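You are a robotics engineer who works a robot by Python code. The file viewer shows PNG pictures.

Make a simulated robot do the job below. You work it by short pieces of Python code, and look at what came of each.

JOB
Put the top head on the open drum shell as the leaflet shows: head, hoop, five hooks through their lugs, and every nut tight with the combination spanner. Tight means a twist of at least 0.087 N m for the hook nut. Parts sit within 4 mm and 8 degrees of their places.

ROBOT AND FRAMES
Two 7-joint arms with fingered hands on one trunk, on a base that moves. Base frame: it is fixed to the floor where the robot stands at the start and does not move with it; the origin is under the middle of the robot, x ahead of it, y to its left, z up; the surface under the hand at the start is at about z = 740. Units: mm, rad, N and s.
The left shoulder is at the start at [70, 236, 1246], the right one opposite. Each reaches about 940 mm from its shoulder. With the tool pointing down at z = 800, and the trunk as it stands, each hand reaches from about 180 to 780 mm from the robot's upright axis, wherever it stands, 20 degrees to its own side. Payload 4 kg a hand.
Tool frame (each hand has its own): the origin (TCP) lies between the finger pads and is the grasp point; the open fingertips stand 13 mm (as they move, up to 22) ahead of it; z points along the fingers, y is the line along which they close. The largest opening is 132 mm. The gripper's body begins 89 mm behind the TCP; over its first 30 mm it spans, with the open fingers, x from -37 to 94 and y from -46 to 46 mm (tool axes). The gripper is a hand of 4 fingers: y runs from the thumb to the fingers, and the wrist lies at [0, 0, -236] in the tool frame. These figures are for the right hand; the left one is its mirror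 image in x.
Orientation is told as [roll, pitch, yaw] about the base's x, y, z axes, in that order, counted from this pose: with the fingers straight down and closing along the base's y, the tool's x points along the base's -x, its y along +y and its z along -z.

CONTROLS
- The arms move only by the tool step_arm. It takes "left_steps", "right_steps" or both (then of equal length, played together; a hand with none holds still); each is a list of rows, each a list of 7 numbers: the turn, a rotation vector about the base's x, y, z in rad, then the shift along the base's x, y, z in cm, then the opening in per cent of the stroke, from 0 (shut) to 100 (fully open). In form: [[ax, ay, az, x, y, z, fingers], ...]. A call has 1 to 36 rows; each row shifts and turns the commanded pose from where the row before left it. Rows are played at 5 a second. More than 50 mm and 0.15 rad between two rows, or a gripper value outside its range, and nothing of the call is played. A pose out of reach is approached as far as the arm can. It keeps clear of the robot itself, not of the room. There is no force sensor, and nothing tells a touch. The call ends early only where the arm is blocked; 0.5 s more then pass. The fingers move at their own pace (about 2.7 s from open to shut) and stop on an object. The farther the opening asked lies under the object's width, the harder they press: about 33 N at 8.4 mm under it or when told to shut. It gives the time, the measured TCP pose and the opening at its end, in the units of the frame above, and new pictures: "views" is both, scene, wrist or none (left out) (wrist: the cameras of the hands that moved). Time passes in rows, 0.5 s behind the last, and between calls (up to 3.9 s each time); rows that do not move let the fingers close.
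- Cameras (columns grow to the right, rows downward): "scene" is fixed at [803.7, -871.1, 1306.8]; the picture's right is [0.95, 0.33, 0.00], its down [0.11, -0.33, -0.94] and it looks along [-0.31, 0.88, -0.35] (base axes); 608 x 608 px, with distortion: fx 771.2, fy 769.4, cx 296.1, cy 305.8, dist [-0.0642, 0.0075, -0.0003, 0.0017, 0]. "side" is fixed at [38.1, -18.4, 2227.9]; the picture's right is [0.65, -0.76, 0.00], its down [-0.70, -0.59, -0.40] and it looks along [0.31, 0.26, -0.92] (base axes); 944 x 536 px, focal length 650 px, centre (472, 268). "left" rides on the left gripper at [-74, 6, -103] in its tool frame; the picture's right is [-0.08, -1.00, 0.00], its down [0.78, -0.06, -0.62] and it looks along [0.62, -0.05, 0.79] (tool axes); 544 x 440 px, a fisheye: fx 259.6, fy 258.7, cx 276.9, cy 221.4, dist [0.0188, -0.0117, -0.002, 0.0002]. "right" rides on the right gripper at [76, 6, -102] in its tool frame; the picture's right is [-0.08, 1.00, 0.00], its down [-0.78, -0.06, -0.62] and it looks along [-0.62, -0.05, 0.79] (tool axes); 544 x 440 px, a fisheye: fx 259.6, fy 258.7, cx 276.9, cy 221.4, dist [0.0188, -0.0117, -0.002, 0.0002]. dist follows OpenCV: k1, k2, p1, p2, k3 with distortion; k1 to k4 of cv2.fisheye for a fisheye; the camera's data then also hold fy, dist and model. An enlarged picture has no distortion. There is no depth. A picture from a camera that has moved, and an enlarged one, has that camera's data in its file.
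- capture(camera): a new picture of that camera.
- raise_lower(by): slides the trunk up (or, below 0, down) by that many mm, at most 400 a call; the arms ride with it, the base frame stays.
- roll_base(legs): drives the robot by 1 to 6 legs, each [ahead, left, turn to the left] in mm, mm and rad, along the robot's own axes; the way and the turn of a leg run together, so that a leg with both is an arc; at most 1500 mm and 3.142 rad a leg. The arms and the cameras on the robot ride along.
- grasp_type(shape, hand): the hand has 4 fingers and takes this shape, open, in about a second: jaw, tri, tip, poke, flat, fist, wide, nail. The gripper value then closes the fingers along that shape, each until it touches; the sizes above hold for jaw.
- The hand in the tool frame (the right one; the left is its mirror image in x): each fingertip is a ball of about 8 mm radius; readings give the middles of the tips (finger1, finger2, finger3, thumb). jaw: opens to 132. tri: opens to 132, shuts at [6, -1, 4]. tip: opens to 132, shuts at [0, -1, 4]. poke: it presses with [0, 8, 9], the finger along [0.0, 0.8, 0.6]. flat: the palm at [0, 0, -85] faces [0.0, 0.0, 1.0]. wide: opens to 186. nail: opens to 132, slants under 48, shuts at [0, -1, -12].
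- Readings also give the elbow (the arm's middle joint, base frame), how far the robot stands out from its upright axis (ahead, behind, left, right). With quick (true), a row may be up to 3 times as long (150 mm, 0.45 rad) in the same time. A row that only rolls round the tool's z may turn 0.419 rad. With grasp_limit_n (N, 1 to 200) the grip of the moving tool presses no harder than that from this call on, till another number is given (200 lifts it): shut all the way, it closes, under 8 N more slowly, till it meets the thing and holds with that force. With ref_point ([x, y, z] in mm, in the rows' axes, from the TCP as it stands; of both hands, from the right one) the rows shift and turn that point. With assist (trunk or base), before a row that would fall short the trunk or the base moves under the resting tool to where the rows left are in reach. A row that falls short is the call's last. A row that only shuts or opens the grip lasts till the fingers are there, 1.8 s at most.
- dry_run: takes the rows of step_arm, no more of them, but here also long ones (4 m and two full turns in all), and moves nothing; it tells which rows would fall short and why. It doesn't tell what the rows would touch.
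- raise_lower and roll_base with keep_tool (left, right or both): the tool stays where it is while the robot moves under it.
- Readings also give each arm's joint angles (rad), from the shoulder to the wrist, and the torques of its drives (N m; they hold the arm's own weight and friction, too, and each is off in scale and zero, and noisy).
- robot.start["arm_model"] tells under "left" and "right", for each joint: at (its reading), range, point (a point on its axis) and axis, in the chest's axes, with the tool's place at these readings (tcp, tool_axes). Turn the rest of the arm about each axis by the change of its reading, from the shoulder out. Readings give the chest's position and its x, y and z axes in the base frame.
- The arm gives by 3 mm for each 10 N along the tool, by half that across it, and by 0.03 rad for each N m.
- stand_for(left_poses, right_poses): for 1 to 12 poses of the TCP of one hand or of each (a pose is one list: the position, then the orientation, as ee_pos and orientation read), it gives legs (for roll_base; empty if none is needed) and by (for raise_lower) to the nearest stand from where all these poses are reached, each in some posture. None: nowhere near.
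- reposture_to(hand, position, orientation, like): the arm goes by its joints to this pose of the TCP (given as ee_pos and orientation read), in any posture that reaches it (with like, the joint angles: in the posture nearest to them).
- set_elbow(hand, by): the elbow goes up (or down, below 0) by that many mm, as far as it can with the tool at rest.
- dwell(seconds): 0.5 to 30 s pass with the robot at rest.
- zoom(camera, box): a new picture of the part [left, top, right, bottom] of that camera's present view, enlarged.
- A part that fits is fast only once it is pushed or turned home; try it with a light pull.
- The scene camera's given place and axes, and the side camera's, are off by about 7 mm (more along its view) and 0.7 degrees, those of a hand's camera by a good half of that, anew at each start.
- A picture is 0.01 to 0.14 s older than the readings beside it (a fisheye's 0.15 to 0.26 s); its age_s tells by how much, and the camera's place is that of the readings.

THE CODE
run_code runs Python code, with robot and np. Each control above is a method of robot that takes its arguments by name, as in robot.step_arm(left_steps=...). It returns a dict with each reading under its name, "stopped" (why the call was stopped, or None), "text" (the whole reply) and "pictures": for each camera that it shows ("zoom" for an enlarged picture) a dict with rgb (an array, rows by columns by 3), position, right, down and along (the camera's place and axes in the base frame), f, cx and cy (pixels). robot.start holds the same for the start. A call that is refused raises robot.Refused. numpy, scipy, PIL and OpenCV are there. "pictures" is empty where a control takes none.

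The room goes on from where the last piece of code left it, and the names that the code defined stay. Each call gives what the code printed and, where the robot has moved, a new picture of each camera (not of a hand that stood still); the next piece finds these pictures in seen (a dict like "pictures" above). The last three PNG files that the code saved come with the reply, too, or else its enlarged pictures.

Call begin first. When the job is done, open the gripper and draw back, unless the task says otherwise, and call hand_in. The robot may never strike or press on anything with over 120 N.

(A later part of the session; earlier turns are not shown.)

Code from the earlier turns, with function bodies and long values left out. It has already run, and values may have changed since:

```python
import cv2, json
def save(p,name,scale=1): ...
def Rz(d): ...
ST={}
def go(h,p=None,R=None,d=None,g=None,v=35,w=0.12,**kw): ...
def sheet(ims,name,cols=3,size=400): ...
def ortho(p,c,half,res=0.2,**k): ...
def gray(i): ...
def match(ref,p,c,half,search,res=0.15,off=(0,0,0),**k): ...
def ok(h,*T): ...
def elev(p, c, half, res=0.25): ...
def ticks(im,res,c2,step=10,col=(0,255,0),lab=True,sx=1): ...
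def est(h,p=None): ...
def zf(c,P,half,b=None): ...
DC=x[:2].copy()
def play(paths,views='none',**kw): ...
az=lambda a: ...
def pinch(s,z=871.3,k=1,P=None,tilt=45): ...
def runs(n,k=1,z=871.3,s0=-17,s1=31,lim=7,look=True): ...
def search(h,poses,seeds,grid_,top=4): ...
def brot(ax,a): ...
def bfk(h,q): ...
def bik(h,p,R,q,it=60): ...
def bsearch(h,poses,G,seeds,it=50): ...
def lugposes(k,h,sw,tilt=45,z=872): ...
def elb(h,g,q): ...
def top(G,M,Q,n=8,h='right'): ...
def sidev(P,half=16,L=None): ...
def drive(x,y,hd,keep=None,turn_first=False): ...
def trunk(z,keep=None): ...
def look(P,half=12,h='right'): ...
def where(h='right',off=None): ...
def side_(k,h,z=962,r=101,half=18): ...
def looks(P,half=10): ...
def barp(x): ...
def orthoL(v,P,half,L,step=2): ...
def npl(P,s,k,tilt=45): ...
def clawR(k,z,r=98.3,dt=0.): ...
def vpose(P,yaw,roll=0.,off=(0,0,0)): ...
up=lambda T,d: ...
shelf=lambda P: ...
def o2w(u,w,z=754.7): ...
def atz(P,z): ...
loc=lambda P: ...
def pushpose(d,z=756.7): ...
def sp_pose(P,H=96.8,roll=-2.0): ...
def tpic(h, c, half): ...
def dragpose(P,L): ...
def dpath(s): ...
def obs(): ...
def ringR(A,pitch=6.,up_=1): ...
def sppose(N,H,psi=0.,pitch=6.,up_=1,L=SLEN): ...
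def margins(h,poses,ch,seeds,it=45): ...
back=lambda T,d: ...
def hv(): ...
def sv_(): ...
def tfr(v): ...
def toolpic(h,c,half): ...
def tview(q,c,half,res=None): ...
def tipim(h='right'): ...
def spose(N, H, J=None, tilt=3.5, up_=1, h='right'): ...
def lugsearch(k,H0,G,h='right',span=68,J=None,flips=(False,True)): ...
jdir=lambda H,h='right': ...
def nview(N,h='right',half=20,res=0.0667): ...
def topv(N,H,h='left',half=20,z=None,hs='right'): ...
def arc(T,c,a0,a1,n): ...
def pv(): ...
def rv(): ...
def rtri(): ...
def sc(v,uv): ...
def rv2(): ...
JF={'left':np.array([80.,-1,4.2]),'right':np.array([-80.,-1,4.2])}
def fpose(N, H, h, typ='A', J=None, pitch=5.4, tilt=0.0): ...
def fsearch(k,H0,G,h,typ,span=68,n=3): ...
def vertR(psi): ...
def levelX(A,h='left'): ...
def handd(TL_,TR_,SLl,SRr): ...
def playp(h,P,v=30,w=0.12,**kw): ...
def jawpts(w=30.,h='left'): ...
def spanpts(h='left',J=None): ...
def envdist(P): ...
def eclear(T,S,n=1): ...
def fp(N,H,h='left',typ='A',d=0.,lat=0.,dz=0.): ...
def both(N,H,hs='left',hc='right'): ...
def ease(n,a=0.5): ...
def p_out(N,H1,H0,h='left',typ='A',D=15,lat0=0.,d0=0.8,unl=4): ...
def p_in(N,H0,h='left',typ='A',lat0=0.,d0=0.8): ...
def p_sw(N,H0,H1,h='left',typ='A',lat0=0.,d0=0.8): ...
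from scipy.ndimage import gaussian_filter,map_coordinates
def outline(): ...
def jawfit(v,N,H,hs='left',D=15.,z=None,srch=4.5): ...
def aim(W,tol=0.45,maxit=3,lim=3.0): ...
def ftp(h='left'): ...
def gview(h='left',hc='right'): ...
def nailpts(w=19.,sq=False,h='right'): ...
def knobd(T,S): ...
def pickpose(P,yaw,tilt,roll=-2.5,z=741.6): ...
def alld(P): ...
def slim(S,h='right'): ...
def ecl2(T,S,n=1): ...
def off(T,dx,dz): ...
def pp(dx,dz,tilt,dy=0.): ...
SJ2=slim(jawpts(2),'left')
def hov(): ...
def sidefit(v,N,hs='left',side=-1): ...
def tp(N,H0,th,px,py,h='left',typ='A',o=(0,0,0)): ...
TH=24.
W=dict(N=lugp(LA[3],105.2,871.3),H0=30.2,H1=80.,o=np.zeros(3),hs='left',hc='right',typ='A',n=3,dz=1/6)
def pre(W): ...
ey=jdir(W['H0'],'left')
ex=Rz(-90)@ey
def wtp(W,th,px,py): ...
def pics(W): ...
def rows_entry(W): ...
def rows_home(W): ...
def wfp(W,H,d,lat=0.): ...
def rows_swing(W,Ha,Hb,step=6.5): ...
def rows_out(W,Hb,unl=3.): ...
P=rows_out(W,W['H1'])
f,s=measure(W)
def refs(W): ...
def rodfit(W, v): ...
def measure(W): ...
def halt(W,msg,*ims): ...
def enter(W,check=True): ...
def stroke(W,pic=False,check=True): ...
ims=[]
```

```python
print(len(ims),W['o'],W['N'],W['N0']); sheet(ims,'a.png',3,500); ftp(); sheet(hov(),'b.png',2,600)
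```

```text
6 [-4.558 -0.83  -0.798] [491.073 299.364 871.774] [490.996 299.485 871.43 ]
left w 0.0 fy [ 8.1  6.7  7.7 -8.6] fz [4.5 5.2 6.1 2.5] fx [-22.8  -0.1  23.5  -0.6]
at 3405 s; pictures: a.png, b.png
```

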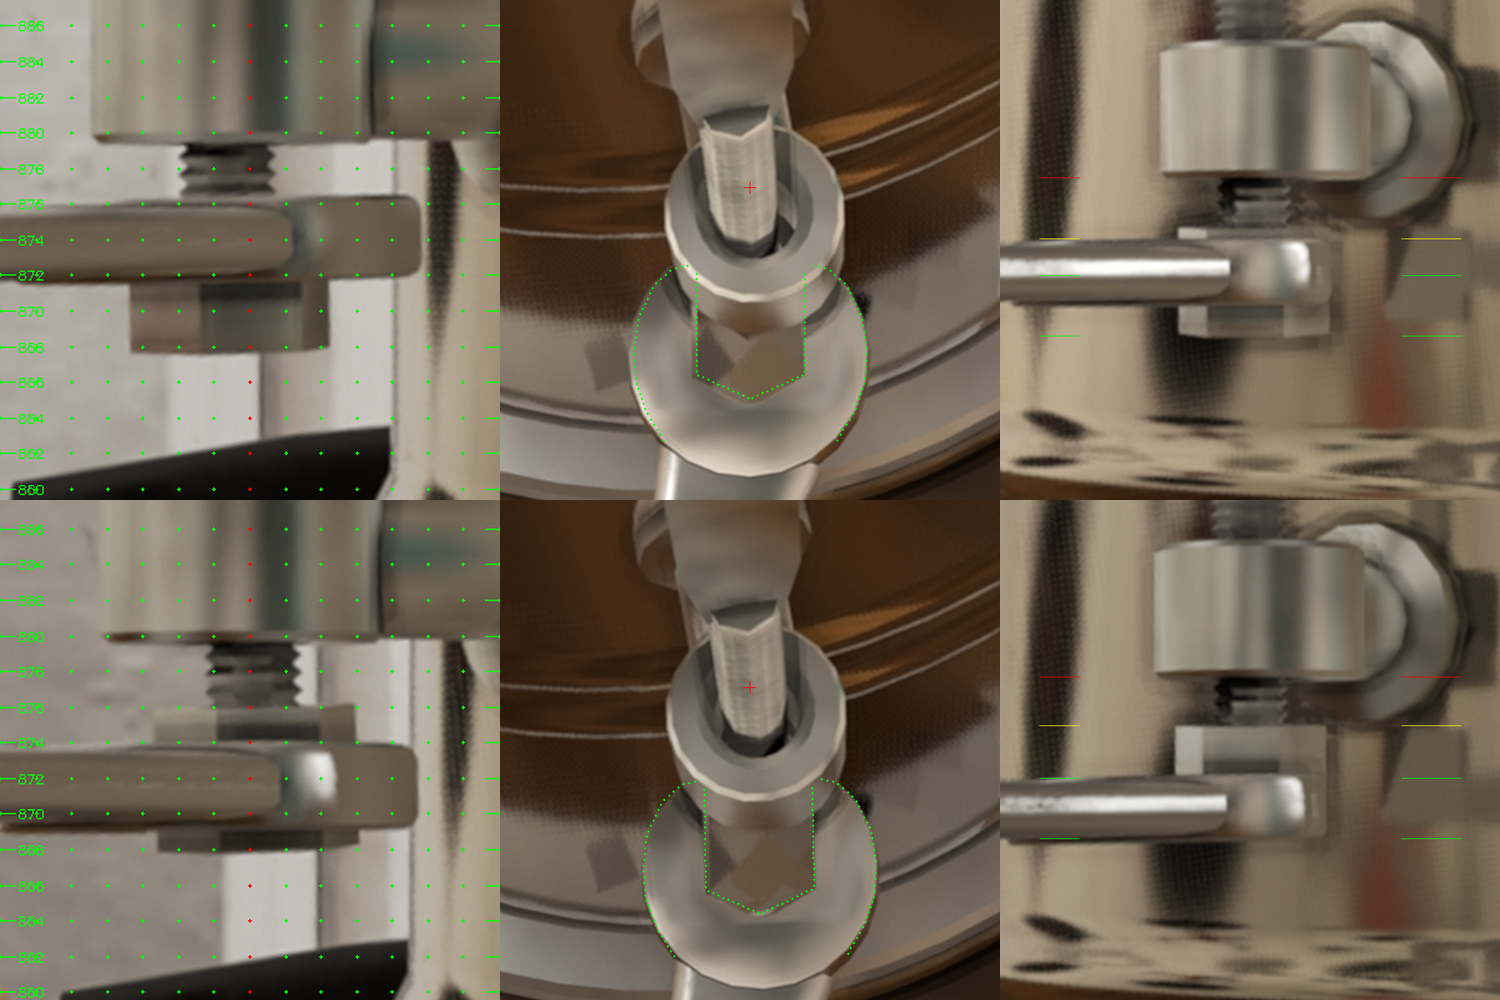

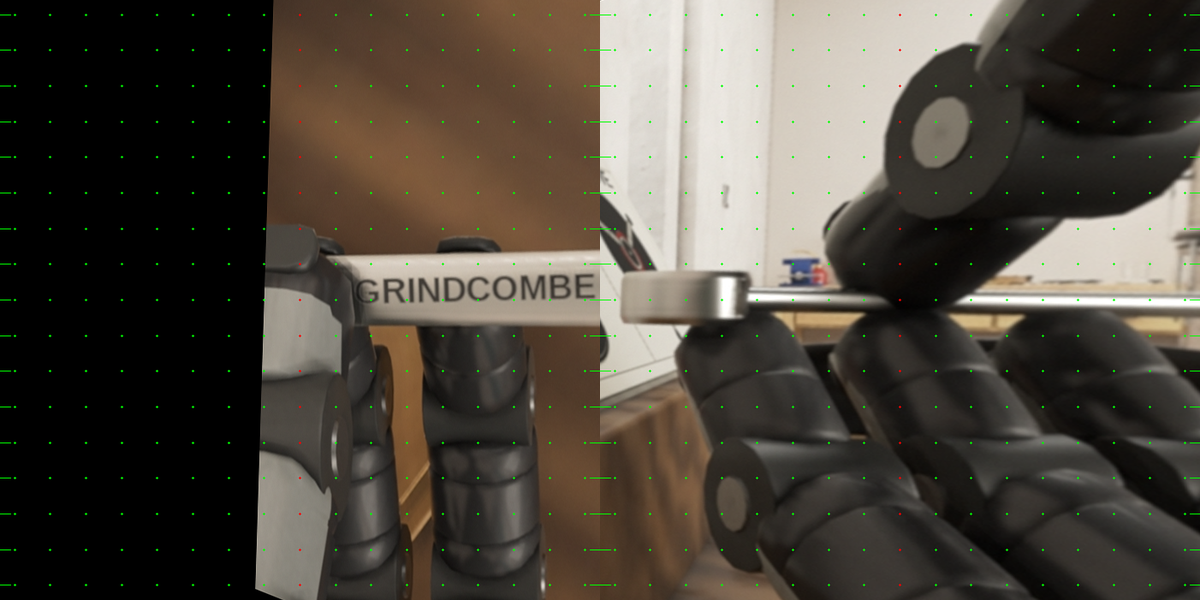

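```python
def sidefit2(hs,N,gapguess=None):
    t,R=est(hs); J=JF[hs]; sg=np.sign(J[0]); J0=t+R@J; v=zf(hs,J0-R[:,0]*sg*12,42)
    # lug's lower edge
    res=0.07; c=N+[0,0,2.]; im=elev(v,c,19,res); I=im.astype(float); n=I.shape[0]; c0=(n-1)/2
    gy=np.sqrt(np.linalg.norm(np.stack([gaussian_filter(I[...,k],(1.5,4),order=(1,0)) for k in range(3)],-1),axis=-1))
    X=(np.arange(n)-c0)*res; Z=c[2]-(np.arange(n)-c0)*res; at=lambda p,z: np.interp(-z,-Z,p)
    zs=np.arange(-2.5,2.5,0.05); p=gy[:,np.abs(X)<6.5].mean(1); zl=879.8+zs[(at(p,879.7+zs)+at(p,890.2+zs)).argmax()]
    # the shank's two edges, in the hand's plane
    r2=0.1; c2=J0-R[:,0]*sg*17; im2=ortho(v,c2,(33,9),r2,ex=R[:,0]*sg,ey=R[:,1]); I=im2.astype(float)
    g=np.sqrt(np.linalg.norm(np.stack([gaussian_filter(I[...,k],(1.3,3),order=(1,0)) for k in range(3)],-1),axis=-1))
    xs=np.arange(-48,13,0.5); ci=(g.shape[1]-1)/2+(xs+17)/r2; best=(-1,); dj=np.arange(-5.5,5.5,0.1)
    S=lambda y: map_coordinates(g,[(g.shape[0]-1)/2+y/r2,np.broadcast_to(ci,y.shape)],order=1).mean(1)
    for y0 in np.arange(-2,2.1,0.5):
        mid=dj[:,None]+(y0-dj[:,None])*(-xs[None]/abs(J[0]))
        for tk in (1.75,1.95,2.15,2.35):
            hw=tk+0.35*(xs>-4)[None]; sc=S(mid+hw)+S(mid-hw)-0.6*(S(mid+hw+0.9)+S(mid-hw-0.9)); i=sc.argmax()
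            if sc[i]>best[0]: best=(sc[i],dj[i],y0,tk)
    _,d,y0,tk=best; zj=(J0+R[:,1]*d)[2]; im=im.copy()
    p=gy[:,(np.abs(X)>3.2)&(np.abs(X)<4.8)].mean(1); zs=zl-np.arange(0.6,5.2,0.05); zs=zs[zs>zj+2.9]; zn=zs[at(p,zs).argmax()] if len(zs) else np.nan
    for z,col in ((zl,(255,0,0)),(zj+2.3,(0,255,0)),(zj-2.3,(0,255,0)),(zn,(255,255,0))):
        if z==z: y=int(round(c0-(z-c[2])/res)); cv2.line(im,(n-120,y),(n-40,y),col,1); cv2.line(im,(40,y),(100,y),col,1)
    return dict(zl=zl,zj=zj-zl+879.8,gap=zl-zn,d=d,y0=y0,tk=tk,sc=best[0],im=im,im2=im2)
JF['left']=np.array([94.0,-0.5,7.5]); SW=np.r_[SJ2,spanpts()]
TH=32.
def pre(W): return tp(W['N'],W['H0'],TH,7.2,-7.5,W['hs'],W['typ'],W['o'])
def measure(W):
    T,c=pre(W); hs=W['hs']; H=W['H0']+TH; Nn=c+jdir(H,hs)*15
    s=sidefit2(hs,W['N']); v=zf(W['hc'],W['N']-jdir(H,hs)*6,32); f=jawfit(v,Nn,H,hs,z=s['zj']+2.15+W.get('zc',0.),srch=5); W['v']=v
    return f,s
W['o']=np.array([-1.,-0.8,0]); W['H0']=15.5; W['gap']=3.6; W['N']=np.r_[W['N0'][:2],871.5]
T,c_=pre(W); go('left',*fp(c_,W['H0']+TH+15,d=8),v=5,w=0.08); go('left',*T,v=5,w=0.1)
f,s=measure(W); print({k:round(float(x),2) for k,x in {**f,**s}.items() if not k.startswith('im')}); ftp()
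sheet([s['im'],f['im'],s['im2'],topv(W['N'],W['H0'],h='right',half=20,hs='left')],'a.png',2,600)
```

```text
{'lat': -0.02, 'dep': 0.6, 'ang': 1.0, 's': 2.82, 'zl': 879.7, 'zj': 875.74, 'gap': 0.6, 'd': -2.4, 'y0': -1.5, 'tk': 1.75, 'sc': 5.82}
left w 0.0 fy [ 6.7  6.7  6.5 -8.7] fz [4.8 5.2 4.5 3.4] fx [-22.8  -0.1  22.8  -0.1]
at 3409 s; pictures: scene, left, side, a.png
```

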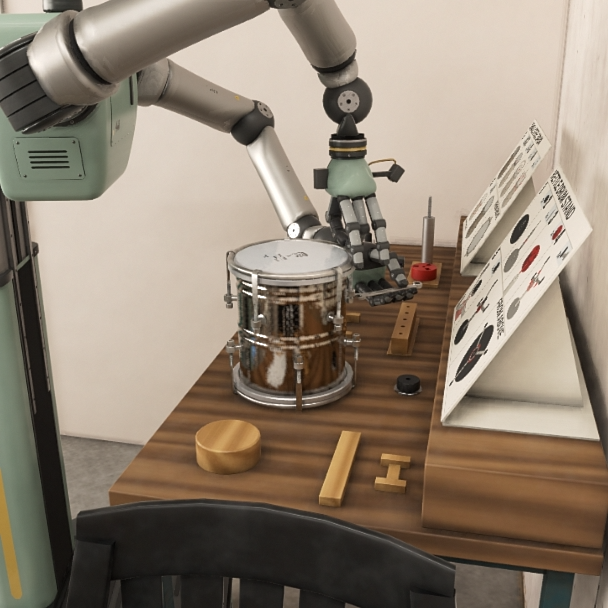

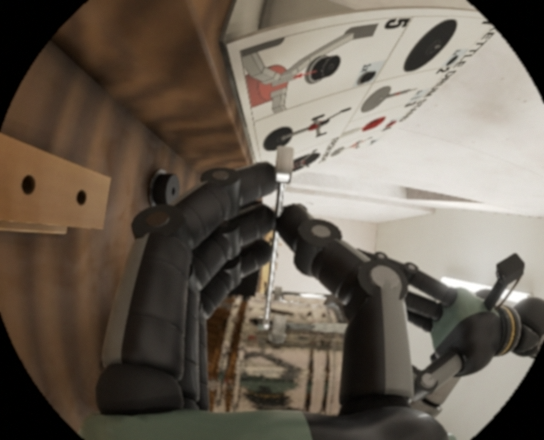

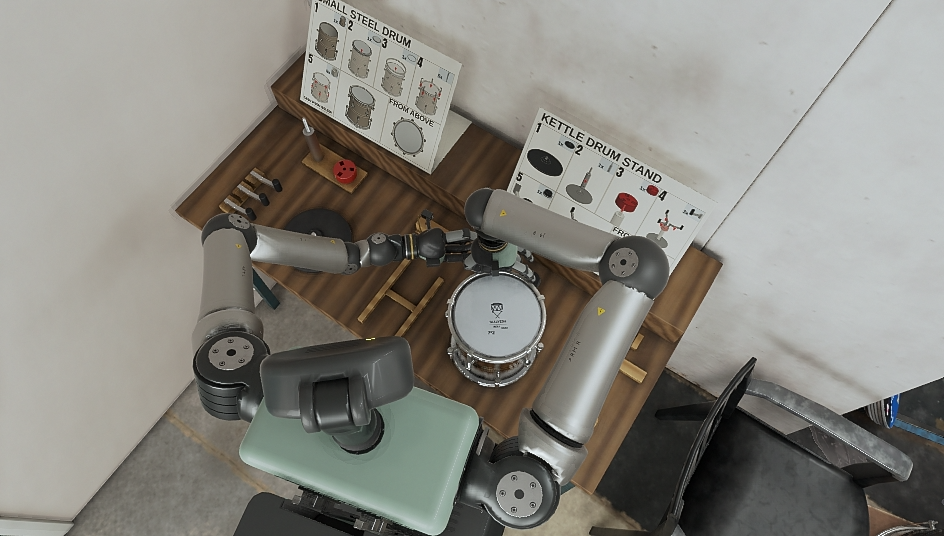

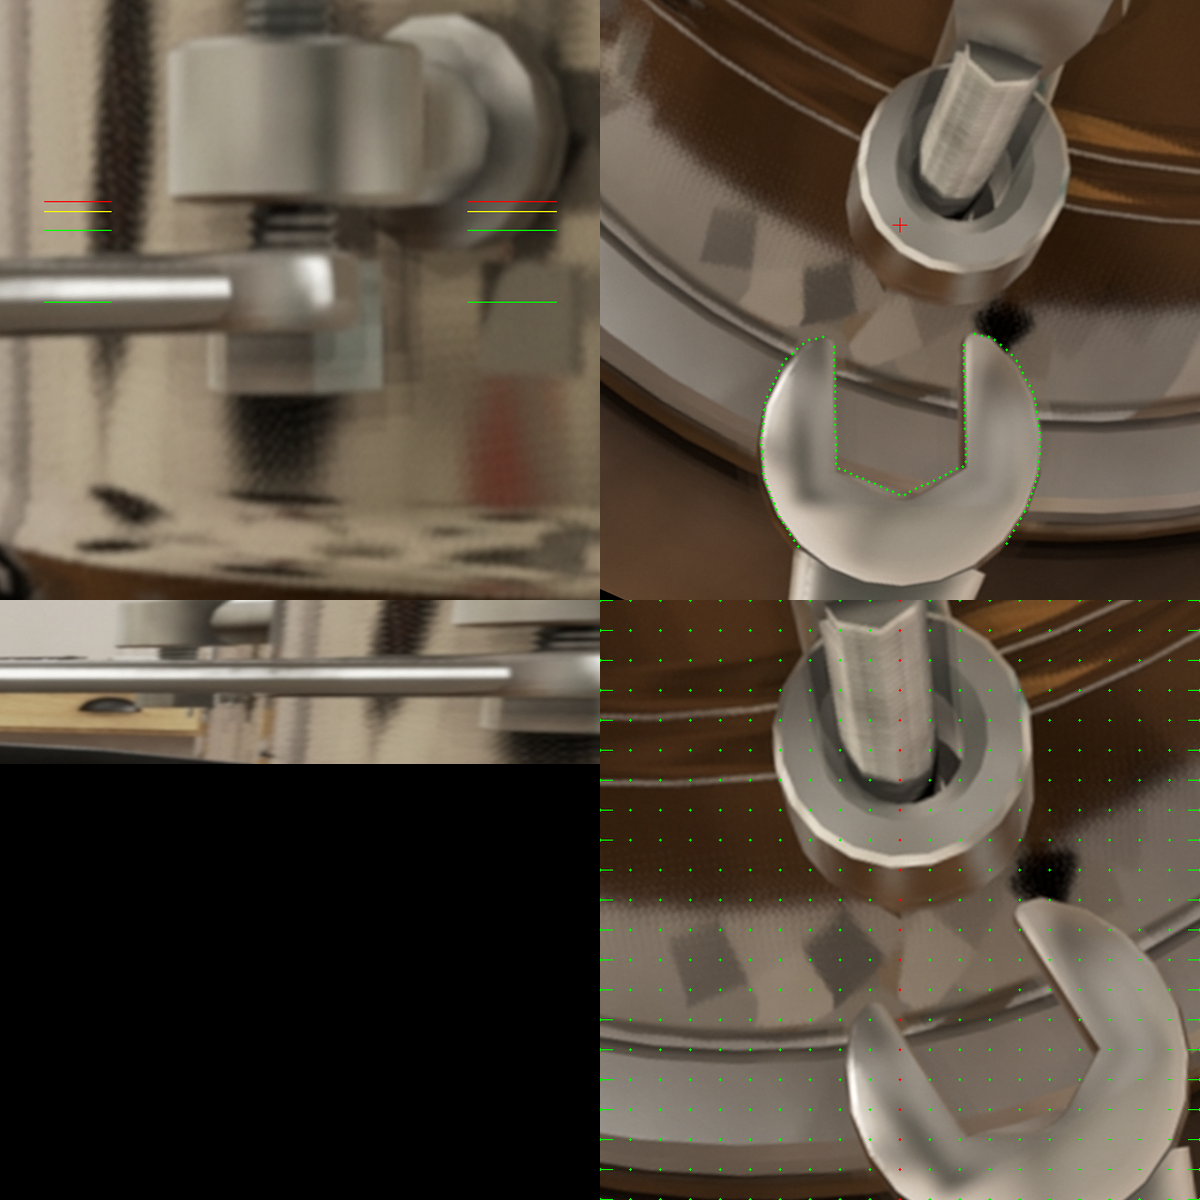

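```python
def sideraw(hs,N):
    t,R=est(hs); J=JF[hs]; sg=np.sign(J[0]); J0=t+R@J; v=zf(hs,J0-R[:,0]*sg*6,32)
    res=0.07; c=N+[0,0,2.]; im=elev(v,c,19,res); I=im.astype(float); n=I.shape[0]; c0=(n-1)/2
    gy=np.sqrt(np.linalg.norm(np.stack([gaussian_filter(I[...,k],(1.5,4),order=(1,0)) for k in range(3)],-1),axis=-1))
    X=(np.arange(n)-c0)*res; Z=c[2]-(np.arange(n)-c0)*res; at=lambda p,z: np.interp(-z,-Z,p)
    zs=np.arange(-2.5,2.5,0.05); p=gy[:,np.abs(X)<6.5].mean(1); zl=879.8+zs[(at(p,879.7+zs)+at(p,890.2+zs)).argmax()]
    im2=ortho(v,J0-R[:,0]*sg*4,(24,10),0.1,ex=R[:,0]*sg,ey=R[:,1])
    return dict(zl=zl,im=im,im2=im2,J0=J0,R=R,c=c,res=res)
def sideset(W,d):
    s=sideraw(W['hs'],W['N']); r=int(round(100+d/0.1)); W['tpl']=gray(s['im2'])[r-22:r+23,40:-40]; return s
def sidefit3(W):
    s=sideraw(W['hs'],W['N']); m=cv2.matchTemplate(gray(s['im2']),W['tpl'],cv2.TM_CCOEFF_NORMED); j,i=np.unravel_index(m.argmax(),m.shape)
    d=(j+22-100)*0.1; zj=(s['J0']+s['R'][:,1]*d)[2]; im=s['im'].copy(); n=im.shape[0]
    for z,col in ((s['zl'],(255,0,0)),(zj+2.3,(0,255,0)),(zj-2.3,(0,255,0))):
        y=int(round((n-1)/2-(z-s['c'][2])/s['res'])); cv2.line(im,(n-120,y),(n-40,y),col,1); cv2.line(im,(40,y),(100,y),col,1)
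    for g in range(1,6): y=int(round((n-1)/2-(s['zl']-g-s['c'][2])/s['res'])); cv2.line(im,(n-170,y),(n-150,y),(255,255,0),1)
    return dict(zl=s['zl'],zj=zj-s['zl']+879.8,d=d,sc=float(m.max()),im=im,im2=s['im2'])
def measure(W):
    T,c=pre(W); hs=W['hs']; H=W['H0']+TH; Nn=c+jdir(H,hs)*15
    s=sidefit3(W); v=zf(W['hc'],W['N']-jdir(H,hs)*6,32); f=jawfit(v,Nn,H,hs,z=s['zj']+2.15+W.get('zc',0.),srch=5); W['v']=v
    return f,s
sideset(W,-0.65); f,s=measure(W); print({k:round(float(x),2) for k,x in {**f,**s}.items() if not k.startswith('im')})
def wtp(W,th,px,py): return tp(W['N'],W['H0'],th,px,py,W['hs'],W['typ'],W['oe'])[0]
PRE=2.3
def rows_e1(W): return [wtp(W,TH,7.2,y) for y in (-7.5,-4.5,-2.2,-1.3)]+[wtp(W,TH,x,-1.3) for x in (6.0,4.8,3.8)]
def rows_e2(W): return [wtp(W,th,x,-1.3) for th,x in ((27,3.4),(20,3.2),(13,3.0),(6,5.2-PRE),(1,5.2-PRE),(0,5.2-PRE))]
def infit(W,D,zt):
    hs=W['hs']; H=W['H0']; v=zf(W['hc'],W['N']-jdir(H,hs)*6,32); g=jawfit(v,W['N']-jdir(H,hs)*(D-15),H,hs,z=zt+2.15+W.get('zc',0.),srch=3.5); g['rod']=rodfit(W,v); return g
zt=879.8-W['gap']-4.8; W['o']+=np.array([0,f['dep'],zt-s['zj']]); W['oe']=W['o']+[-f['lat'],0,0]
play({'left':[wtp(W,TH,7.2,-7.5)]+rows_e1(W)}); ims=[s['im']]+pics(W)
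play({'left':rows_e2(W)}); g=infit(W,8.1,zt); print({k:round(float(x),2) for k,x in g.items() if k in('lat','dep','ang','s')},g['rod'][:4]); ims+=[g['im']]+pics(W); ftp()
sheet(ims,'a.png',3,500)
```

```text
{'lat': -0.28, 'dep': 0.28, 'ang': 1.5, 's': 2.92, 'zl': 879.75, 'zj': 873.79, 'd': -0.6, 'sc': 1.0}
{'lat': 0.08, 'dep': 1.86, 'ang': -1.0, 's': 2.04} (array([ 0.018, -0.332]), 0.9692036509513855, array([-0.073, -0.148]), 0.8412459492683411)
left w 0.0 fy [ 6.7  6.7  6.5 -8.7] fz [4.8 5.2 4.5 3.4] fx [-22.8  -0.1  22.8  -0.1]
at 3414 s; pictures: scene, left, side, a.png
```

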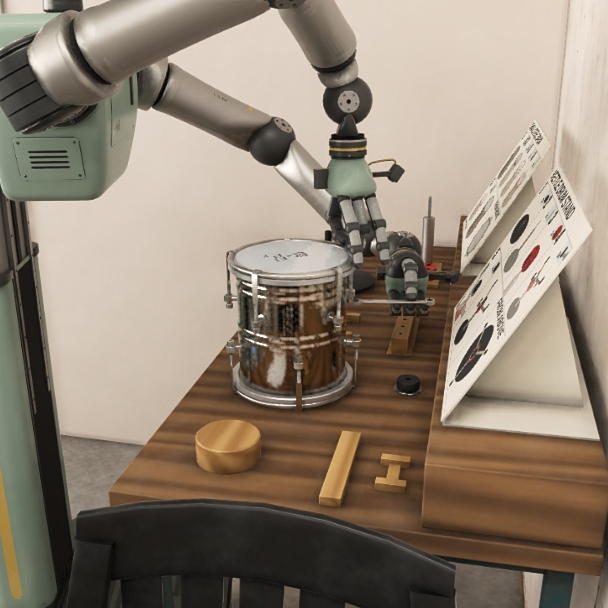

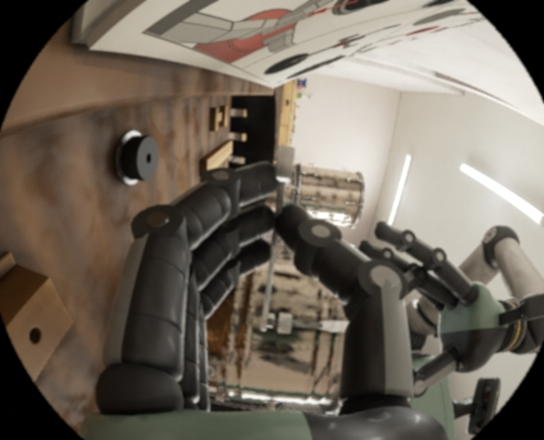

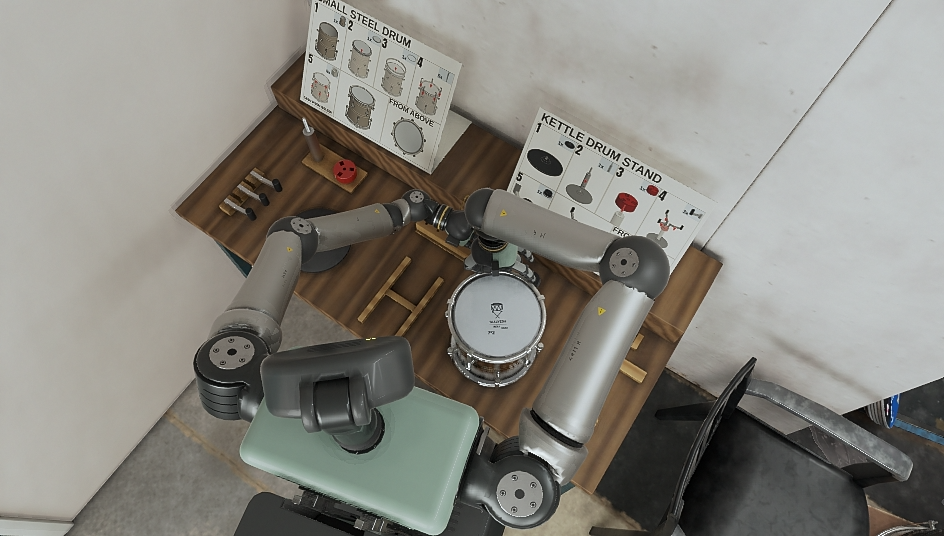

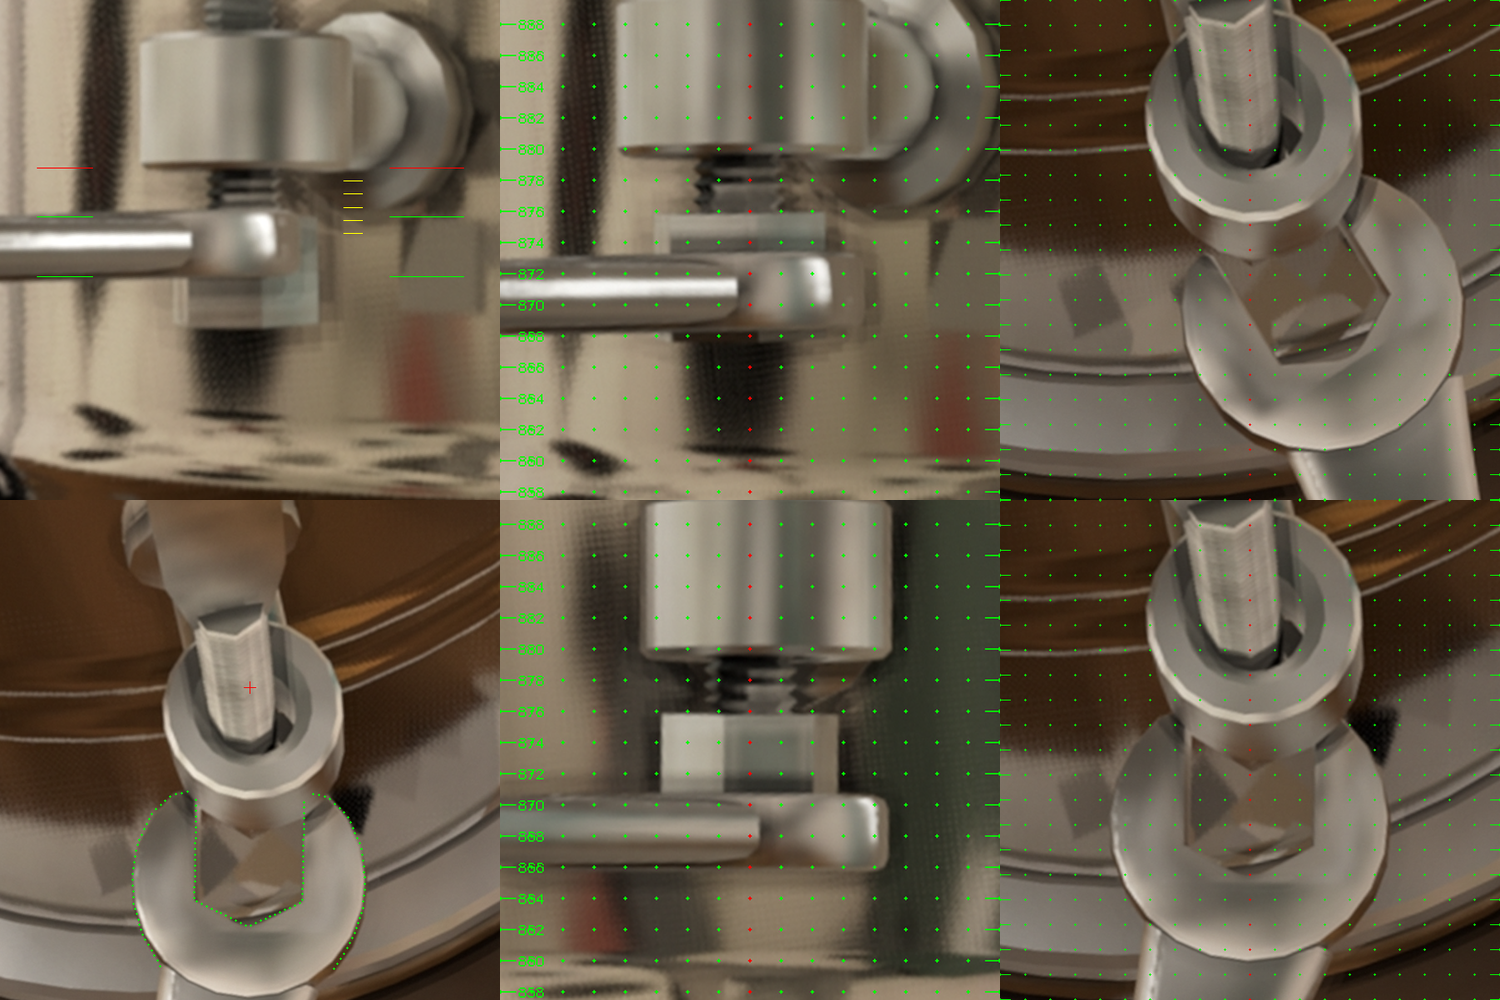

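```python
def sideset(W,zj,key):
    s=sideraw(W['hs'],W['N']); d=(zj-s['J0'][2])/s['R'][2,1]; r=int(round(100+d/0.1)); W.setdefault(key,[]).append(gray(s['im2'])[r-22:r+23,40:-40]); return s
W['tpls']=[W['tpl']]; sideset(W,868.35,'tpls')
def sidefit3(W):
    s=sideraw(W['hs'],W['N']); G_=gray(s['im2']); ms=[cv2.matchTemplate(G_,t,cv2.TM_CCOEFF_NORMED) for t in W['tpls']]; m=max(ms,key=lambda x:x.max()); j,i=np.unravel_index(m.argmax(),m.shape)
    d=(j+22-100)*0.1; zj=(s['J0']+s['R'][:,1]*d)[2]; im=s['im'].copy(); n=im.shape[0]
    for z,col in ((s['zl'],(255,0,0)),(zj+2.3,(0,255,0)),(zj-2.3,(0,255,0))):
        y=int(round((n-1)/2-(z-s['c'][2])/s['res'])); cv2.line(im,(n-120,y),(n-40,y),col,1); cv2.line(im,(40,y),(100,y),col,1)
    for g in range(1,6): y=int(round((n-1)/2-(s['zl']-g-s['c'][2])/s['res'])); cv2.line(im,(n-170,y),(n-150,y),(255,255,0),1)
    return dict(zl=s['zl'],zj=zj-s['zl']+879.8,d=d,sc=float(m.max()),im=im,im2=s['im2'])
def rows_home(W):
    P=[]; oe=W['oe'].copy()
    for s,(x,y) in zip((0,0.3,0.6,1),((3.2,0.5),(3.6,2.5),(4.4,4.3),(5.1,5.6))):
        W['oe']=oe*(1-s)+W['o']*s; W['oe'][1:]=W['o'][1:]; P.append(wtp(W,0,x,y))
    return P
def enter(W):
    hs=W['hs']; f,s=measure(W); W['f'],W['s']=f,s; zt=879.8-max(W['gap'],0)-4-W.get('low',0.6); dz=zt-s['zj']
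    rd,rs,ld,ls,et,er=rodfit(W,W['v']); ft=np.array(ST[hs+'_fingertips'])
    msg='n%d g%.2f lat %.1f dep %.1f dz %.1f(%.2f) ang %.1f s %.1f | rod %.1f %.1f lug %.1f %.1f | fy %s'%(W['n'],W['gap'],f['lat'],f['dep'],dz,s['sc'],f['ang'],f['s'],*rd,*ld,ft[:,1])
    if f['s']<1.5 or abs(f['lat'])>4.2 or abs(f['dep'])>2.8 or abs(dz)>4.5 or s['sc']<0.55 or abs(f['ang']-W.get('ang0',1.))>4.5 or np.abs(ld).max()>1.0 or ft[1,1]-ft[3,1]<12.5: halt(W,msg,f['im'],s['im'])
    W['o']+=np.array([0,f['dep']*0.9,dz*0.9]); W['oe']=W['o']+[-f['lat'],0,0]
    W['N']=np.r_[(W['N0']+(et*rd[0]*1.25 if rs>0.6 else 0)+er*ld[1])[:2],W['N'][2]]
    play({hs:[wtp(W,TH,7.2,-7.5)]+rows_e1(W)+rows_e2(W)})
    s2=sidefit3(W); g=infit(W,8.1,s2['zj']); W['g'],W['s2']=g,s2; rd2,_,ld2=g['rod'][:3]
    msg+=' | in: lat %.1f dep %.1f dz %.1f(%.2f) ang %.1f s %.1f rod %.1f %.1f'%(g['lat'],g['dep'],zt-s2['zj'],s2['sc'],g['ang'],g['s'],*rd2)
    rel=g['lat']+(rd2[0]-rd[0])*1.25*(et@(Rz(-90)@jdir(W['H0'],hs)))      # jaws against the nut, sideways
    msg+=' rel %.1f'%rel
    if g['s']<1.0 or g['dep']>1.3 or not -0.5<rel<0.7 or np.abs(ld2).max()>1.0 or abs(zt-s2['zj'])>3.6: halt(W,msg,g['im'],s2['im'])
    W['o'][2]+=0.5*(zt-s2['zj']); W['o'][1]+=0.5*g['dep']
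    return msg
def finish(W,pic=False,msg=''):
    hs=W['hs']; P=rows_home(W)+rows_swing(W,W['H0'],W['H1']); im=None; dg=(W['H1']-W['H0']-2)/360
    if pic: play({hs:P}); im=nview(W['N']+[0,0,2],hs,half=14,res=0.07)[1]; P=[]
    else: P+=[P[-1]]
    W['gap']-=dg; W['N']=W['N']+[0,0,dg]; W['n']+=1; W['H0']=W['H1']-W.get('sw',63.)
    play({hs:P+rows_out(W,W['H1'])}); print(msg,round(ST['time_s'])); return im
def stroke(W,pic=False): return finish(W,pic,enter(W))
W['o'][2]+=1.5; W['o'][1]+=0.4
ims=[finish(W,True)]
for i in range(3): ims+=[stroke(W,True),W['s']['im'],W['g']['im'],W['s2']['im']]
sheet(ims[1:]+ims[:1],'a.png',4,380)
```

```text
3420
n7 g3.43 lat 0.4 dep 0.9 dz 1.2(0.87) ang 0.5 s 2.9 | rod 0.2 -0.6 lug -0.1 -0.2 | fy [ 6.7  6.7  7.8 -8.7] | in: lat 0.2 dep -0.5 dz -0.0(0.98) ang -0.5 s 2.1 rod 0.1 -0.4 rel 0.2 3430
n8 g3.26 lat -3.0 dep 0.6 dz -2.4(0.97) ang -1.0 s 2.9 | rod 0.8 -0.6 lug -0.0 -0.1 | fy [ 8.5  6.7  6.5 -8.7] | in: lat 0.5 dep 0.3 dz 1.3(0.95) ang -2.5 s 2.0 rod 0.7 -0.7 rel 0.5 3440
Traceback (most recent call last):
  File "code467", line 40, in <module>
    for i in range(3): ims+=[stroke(W,True),W['s']['im'],W['g']['im'],W['s2']['im']]
                             ~~~~~~^^^^^^^^
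  File "code467", line 37, in stroke
    def stroke(W,pic=False): return finish(W,pic,enter(W))
                                                 ~~~~~^^^
  File "code467", line 20, in enter
    if f['s']<1.5 or abs(f['lat'])>4.2 or abs(f['dep'])>2.8 or abs(dz)>4.5 or s['sc']<0.55 or abs(f['ang']-W.get('ang0',1.))>4.5 or np.abs(ld).max()>1.0 or ft[1,1]-ft[3,1]<12.5: halt(W,msg,f['im'],s['im'])
                                                                                                                                                                                  ~~~~^^^^^^^^^^^^^^^^^^^^^^^
  File "code463", line 15, in halt
    sheet(list(ims),'c.png',2,600); raise RuntimeError(msg)
                                    ^^^^^^^^^^^^^^^^^^^^^^^
RuntimeError: n9 g3.09 lat 0.1 dep -5.1 dz -8.0(0.16) ang -3.5 s 0.2 | rod 0.6 -0.6 lug -0.0 -0.1 | fy [ 2.6  6.7  4.1 -4. ]
at 3441 s; pictures: scene, left, side, c.png
```

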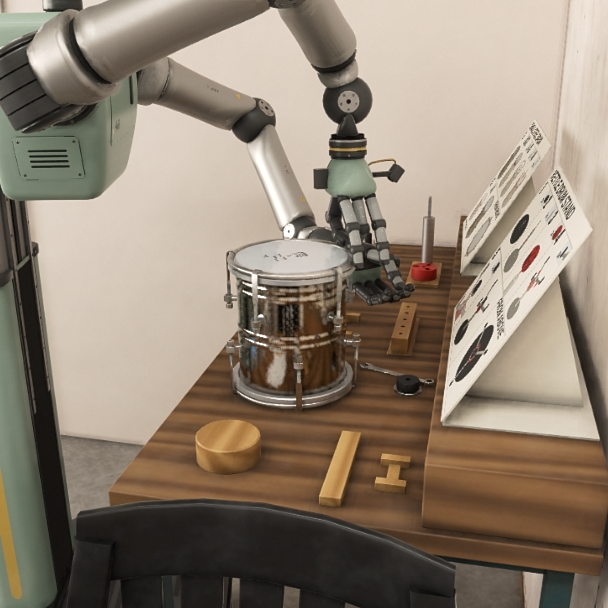

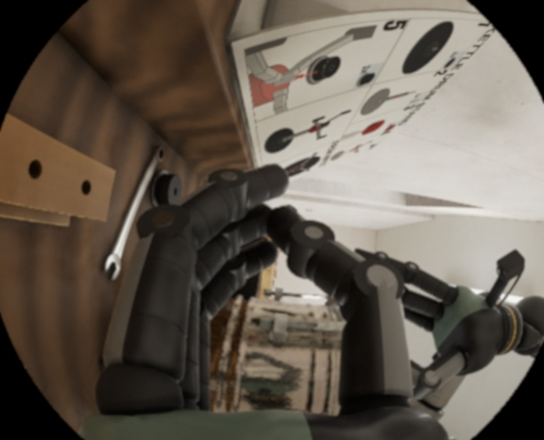

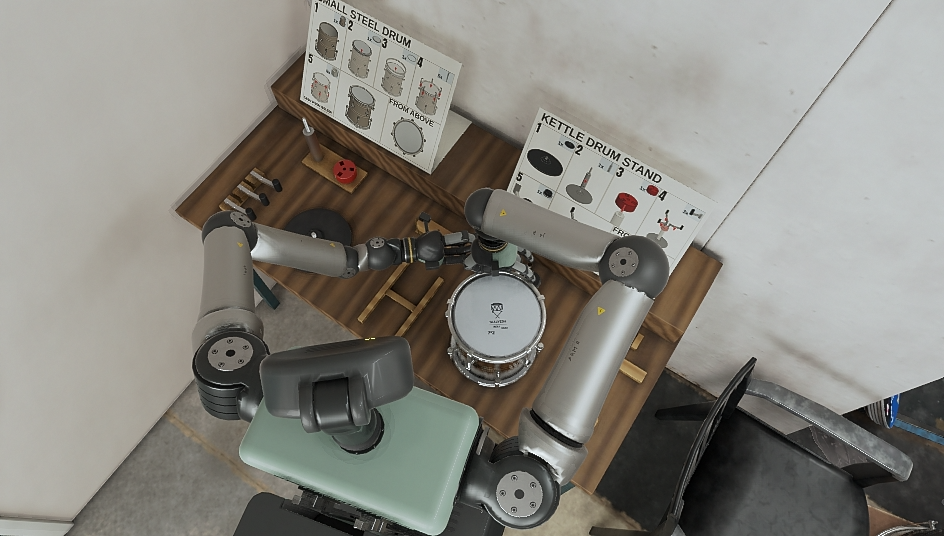

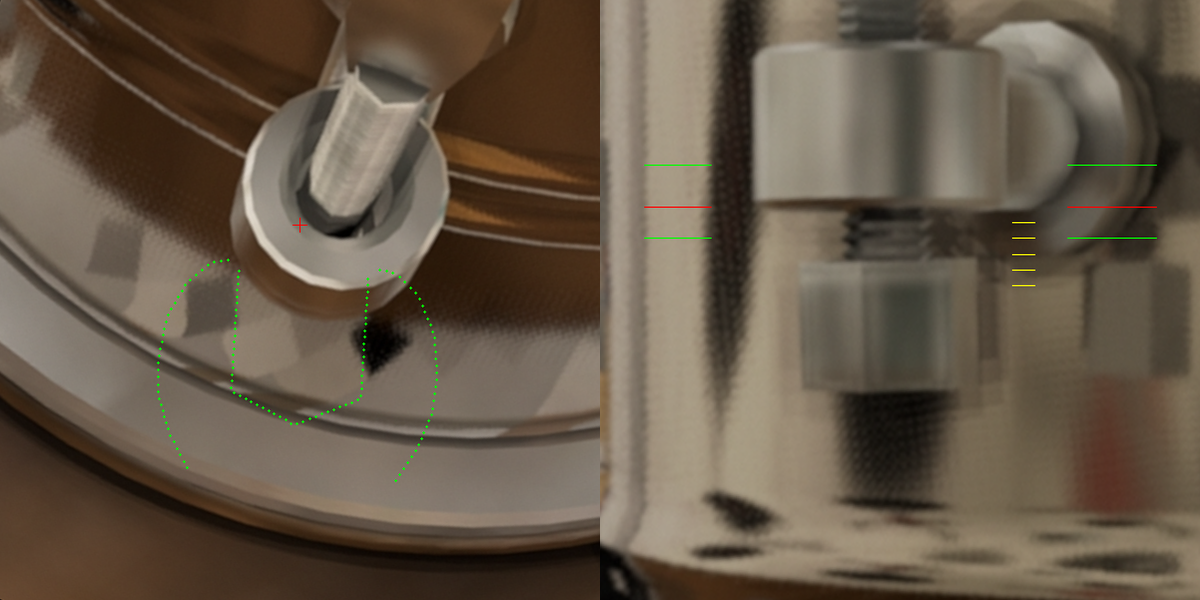

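```python
print(len(ims)); sheet(ims[1:]+ims[:1],'a.png',4,450); ftp(); ftp('right'); print(W['o'])
a=zf('right',[580,300,745],100); save(ticks(ortho(a,[580,300,744],100,0.2),0.2,0,10,lab=False),'b.png')
```

```text
9
left w 0.0 fy [ 2.6  6.7  4.1 -4. ] fz [3.3 5.2 3.9 2.3] fx [-23.3  -0.1  23.2  -0.2]
right w 2.3 fy [ 77.9   8.1  78.1 -13.2] fz [  3.4 -10.8   4.3 -12.5] fx [ 23.3  -0.3 -23.    0.4]
[-1.     1.148 -1.344]
at 3441 s; pictures: a.png, b.png
```

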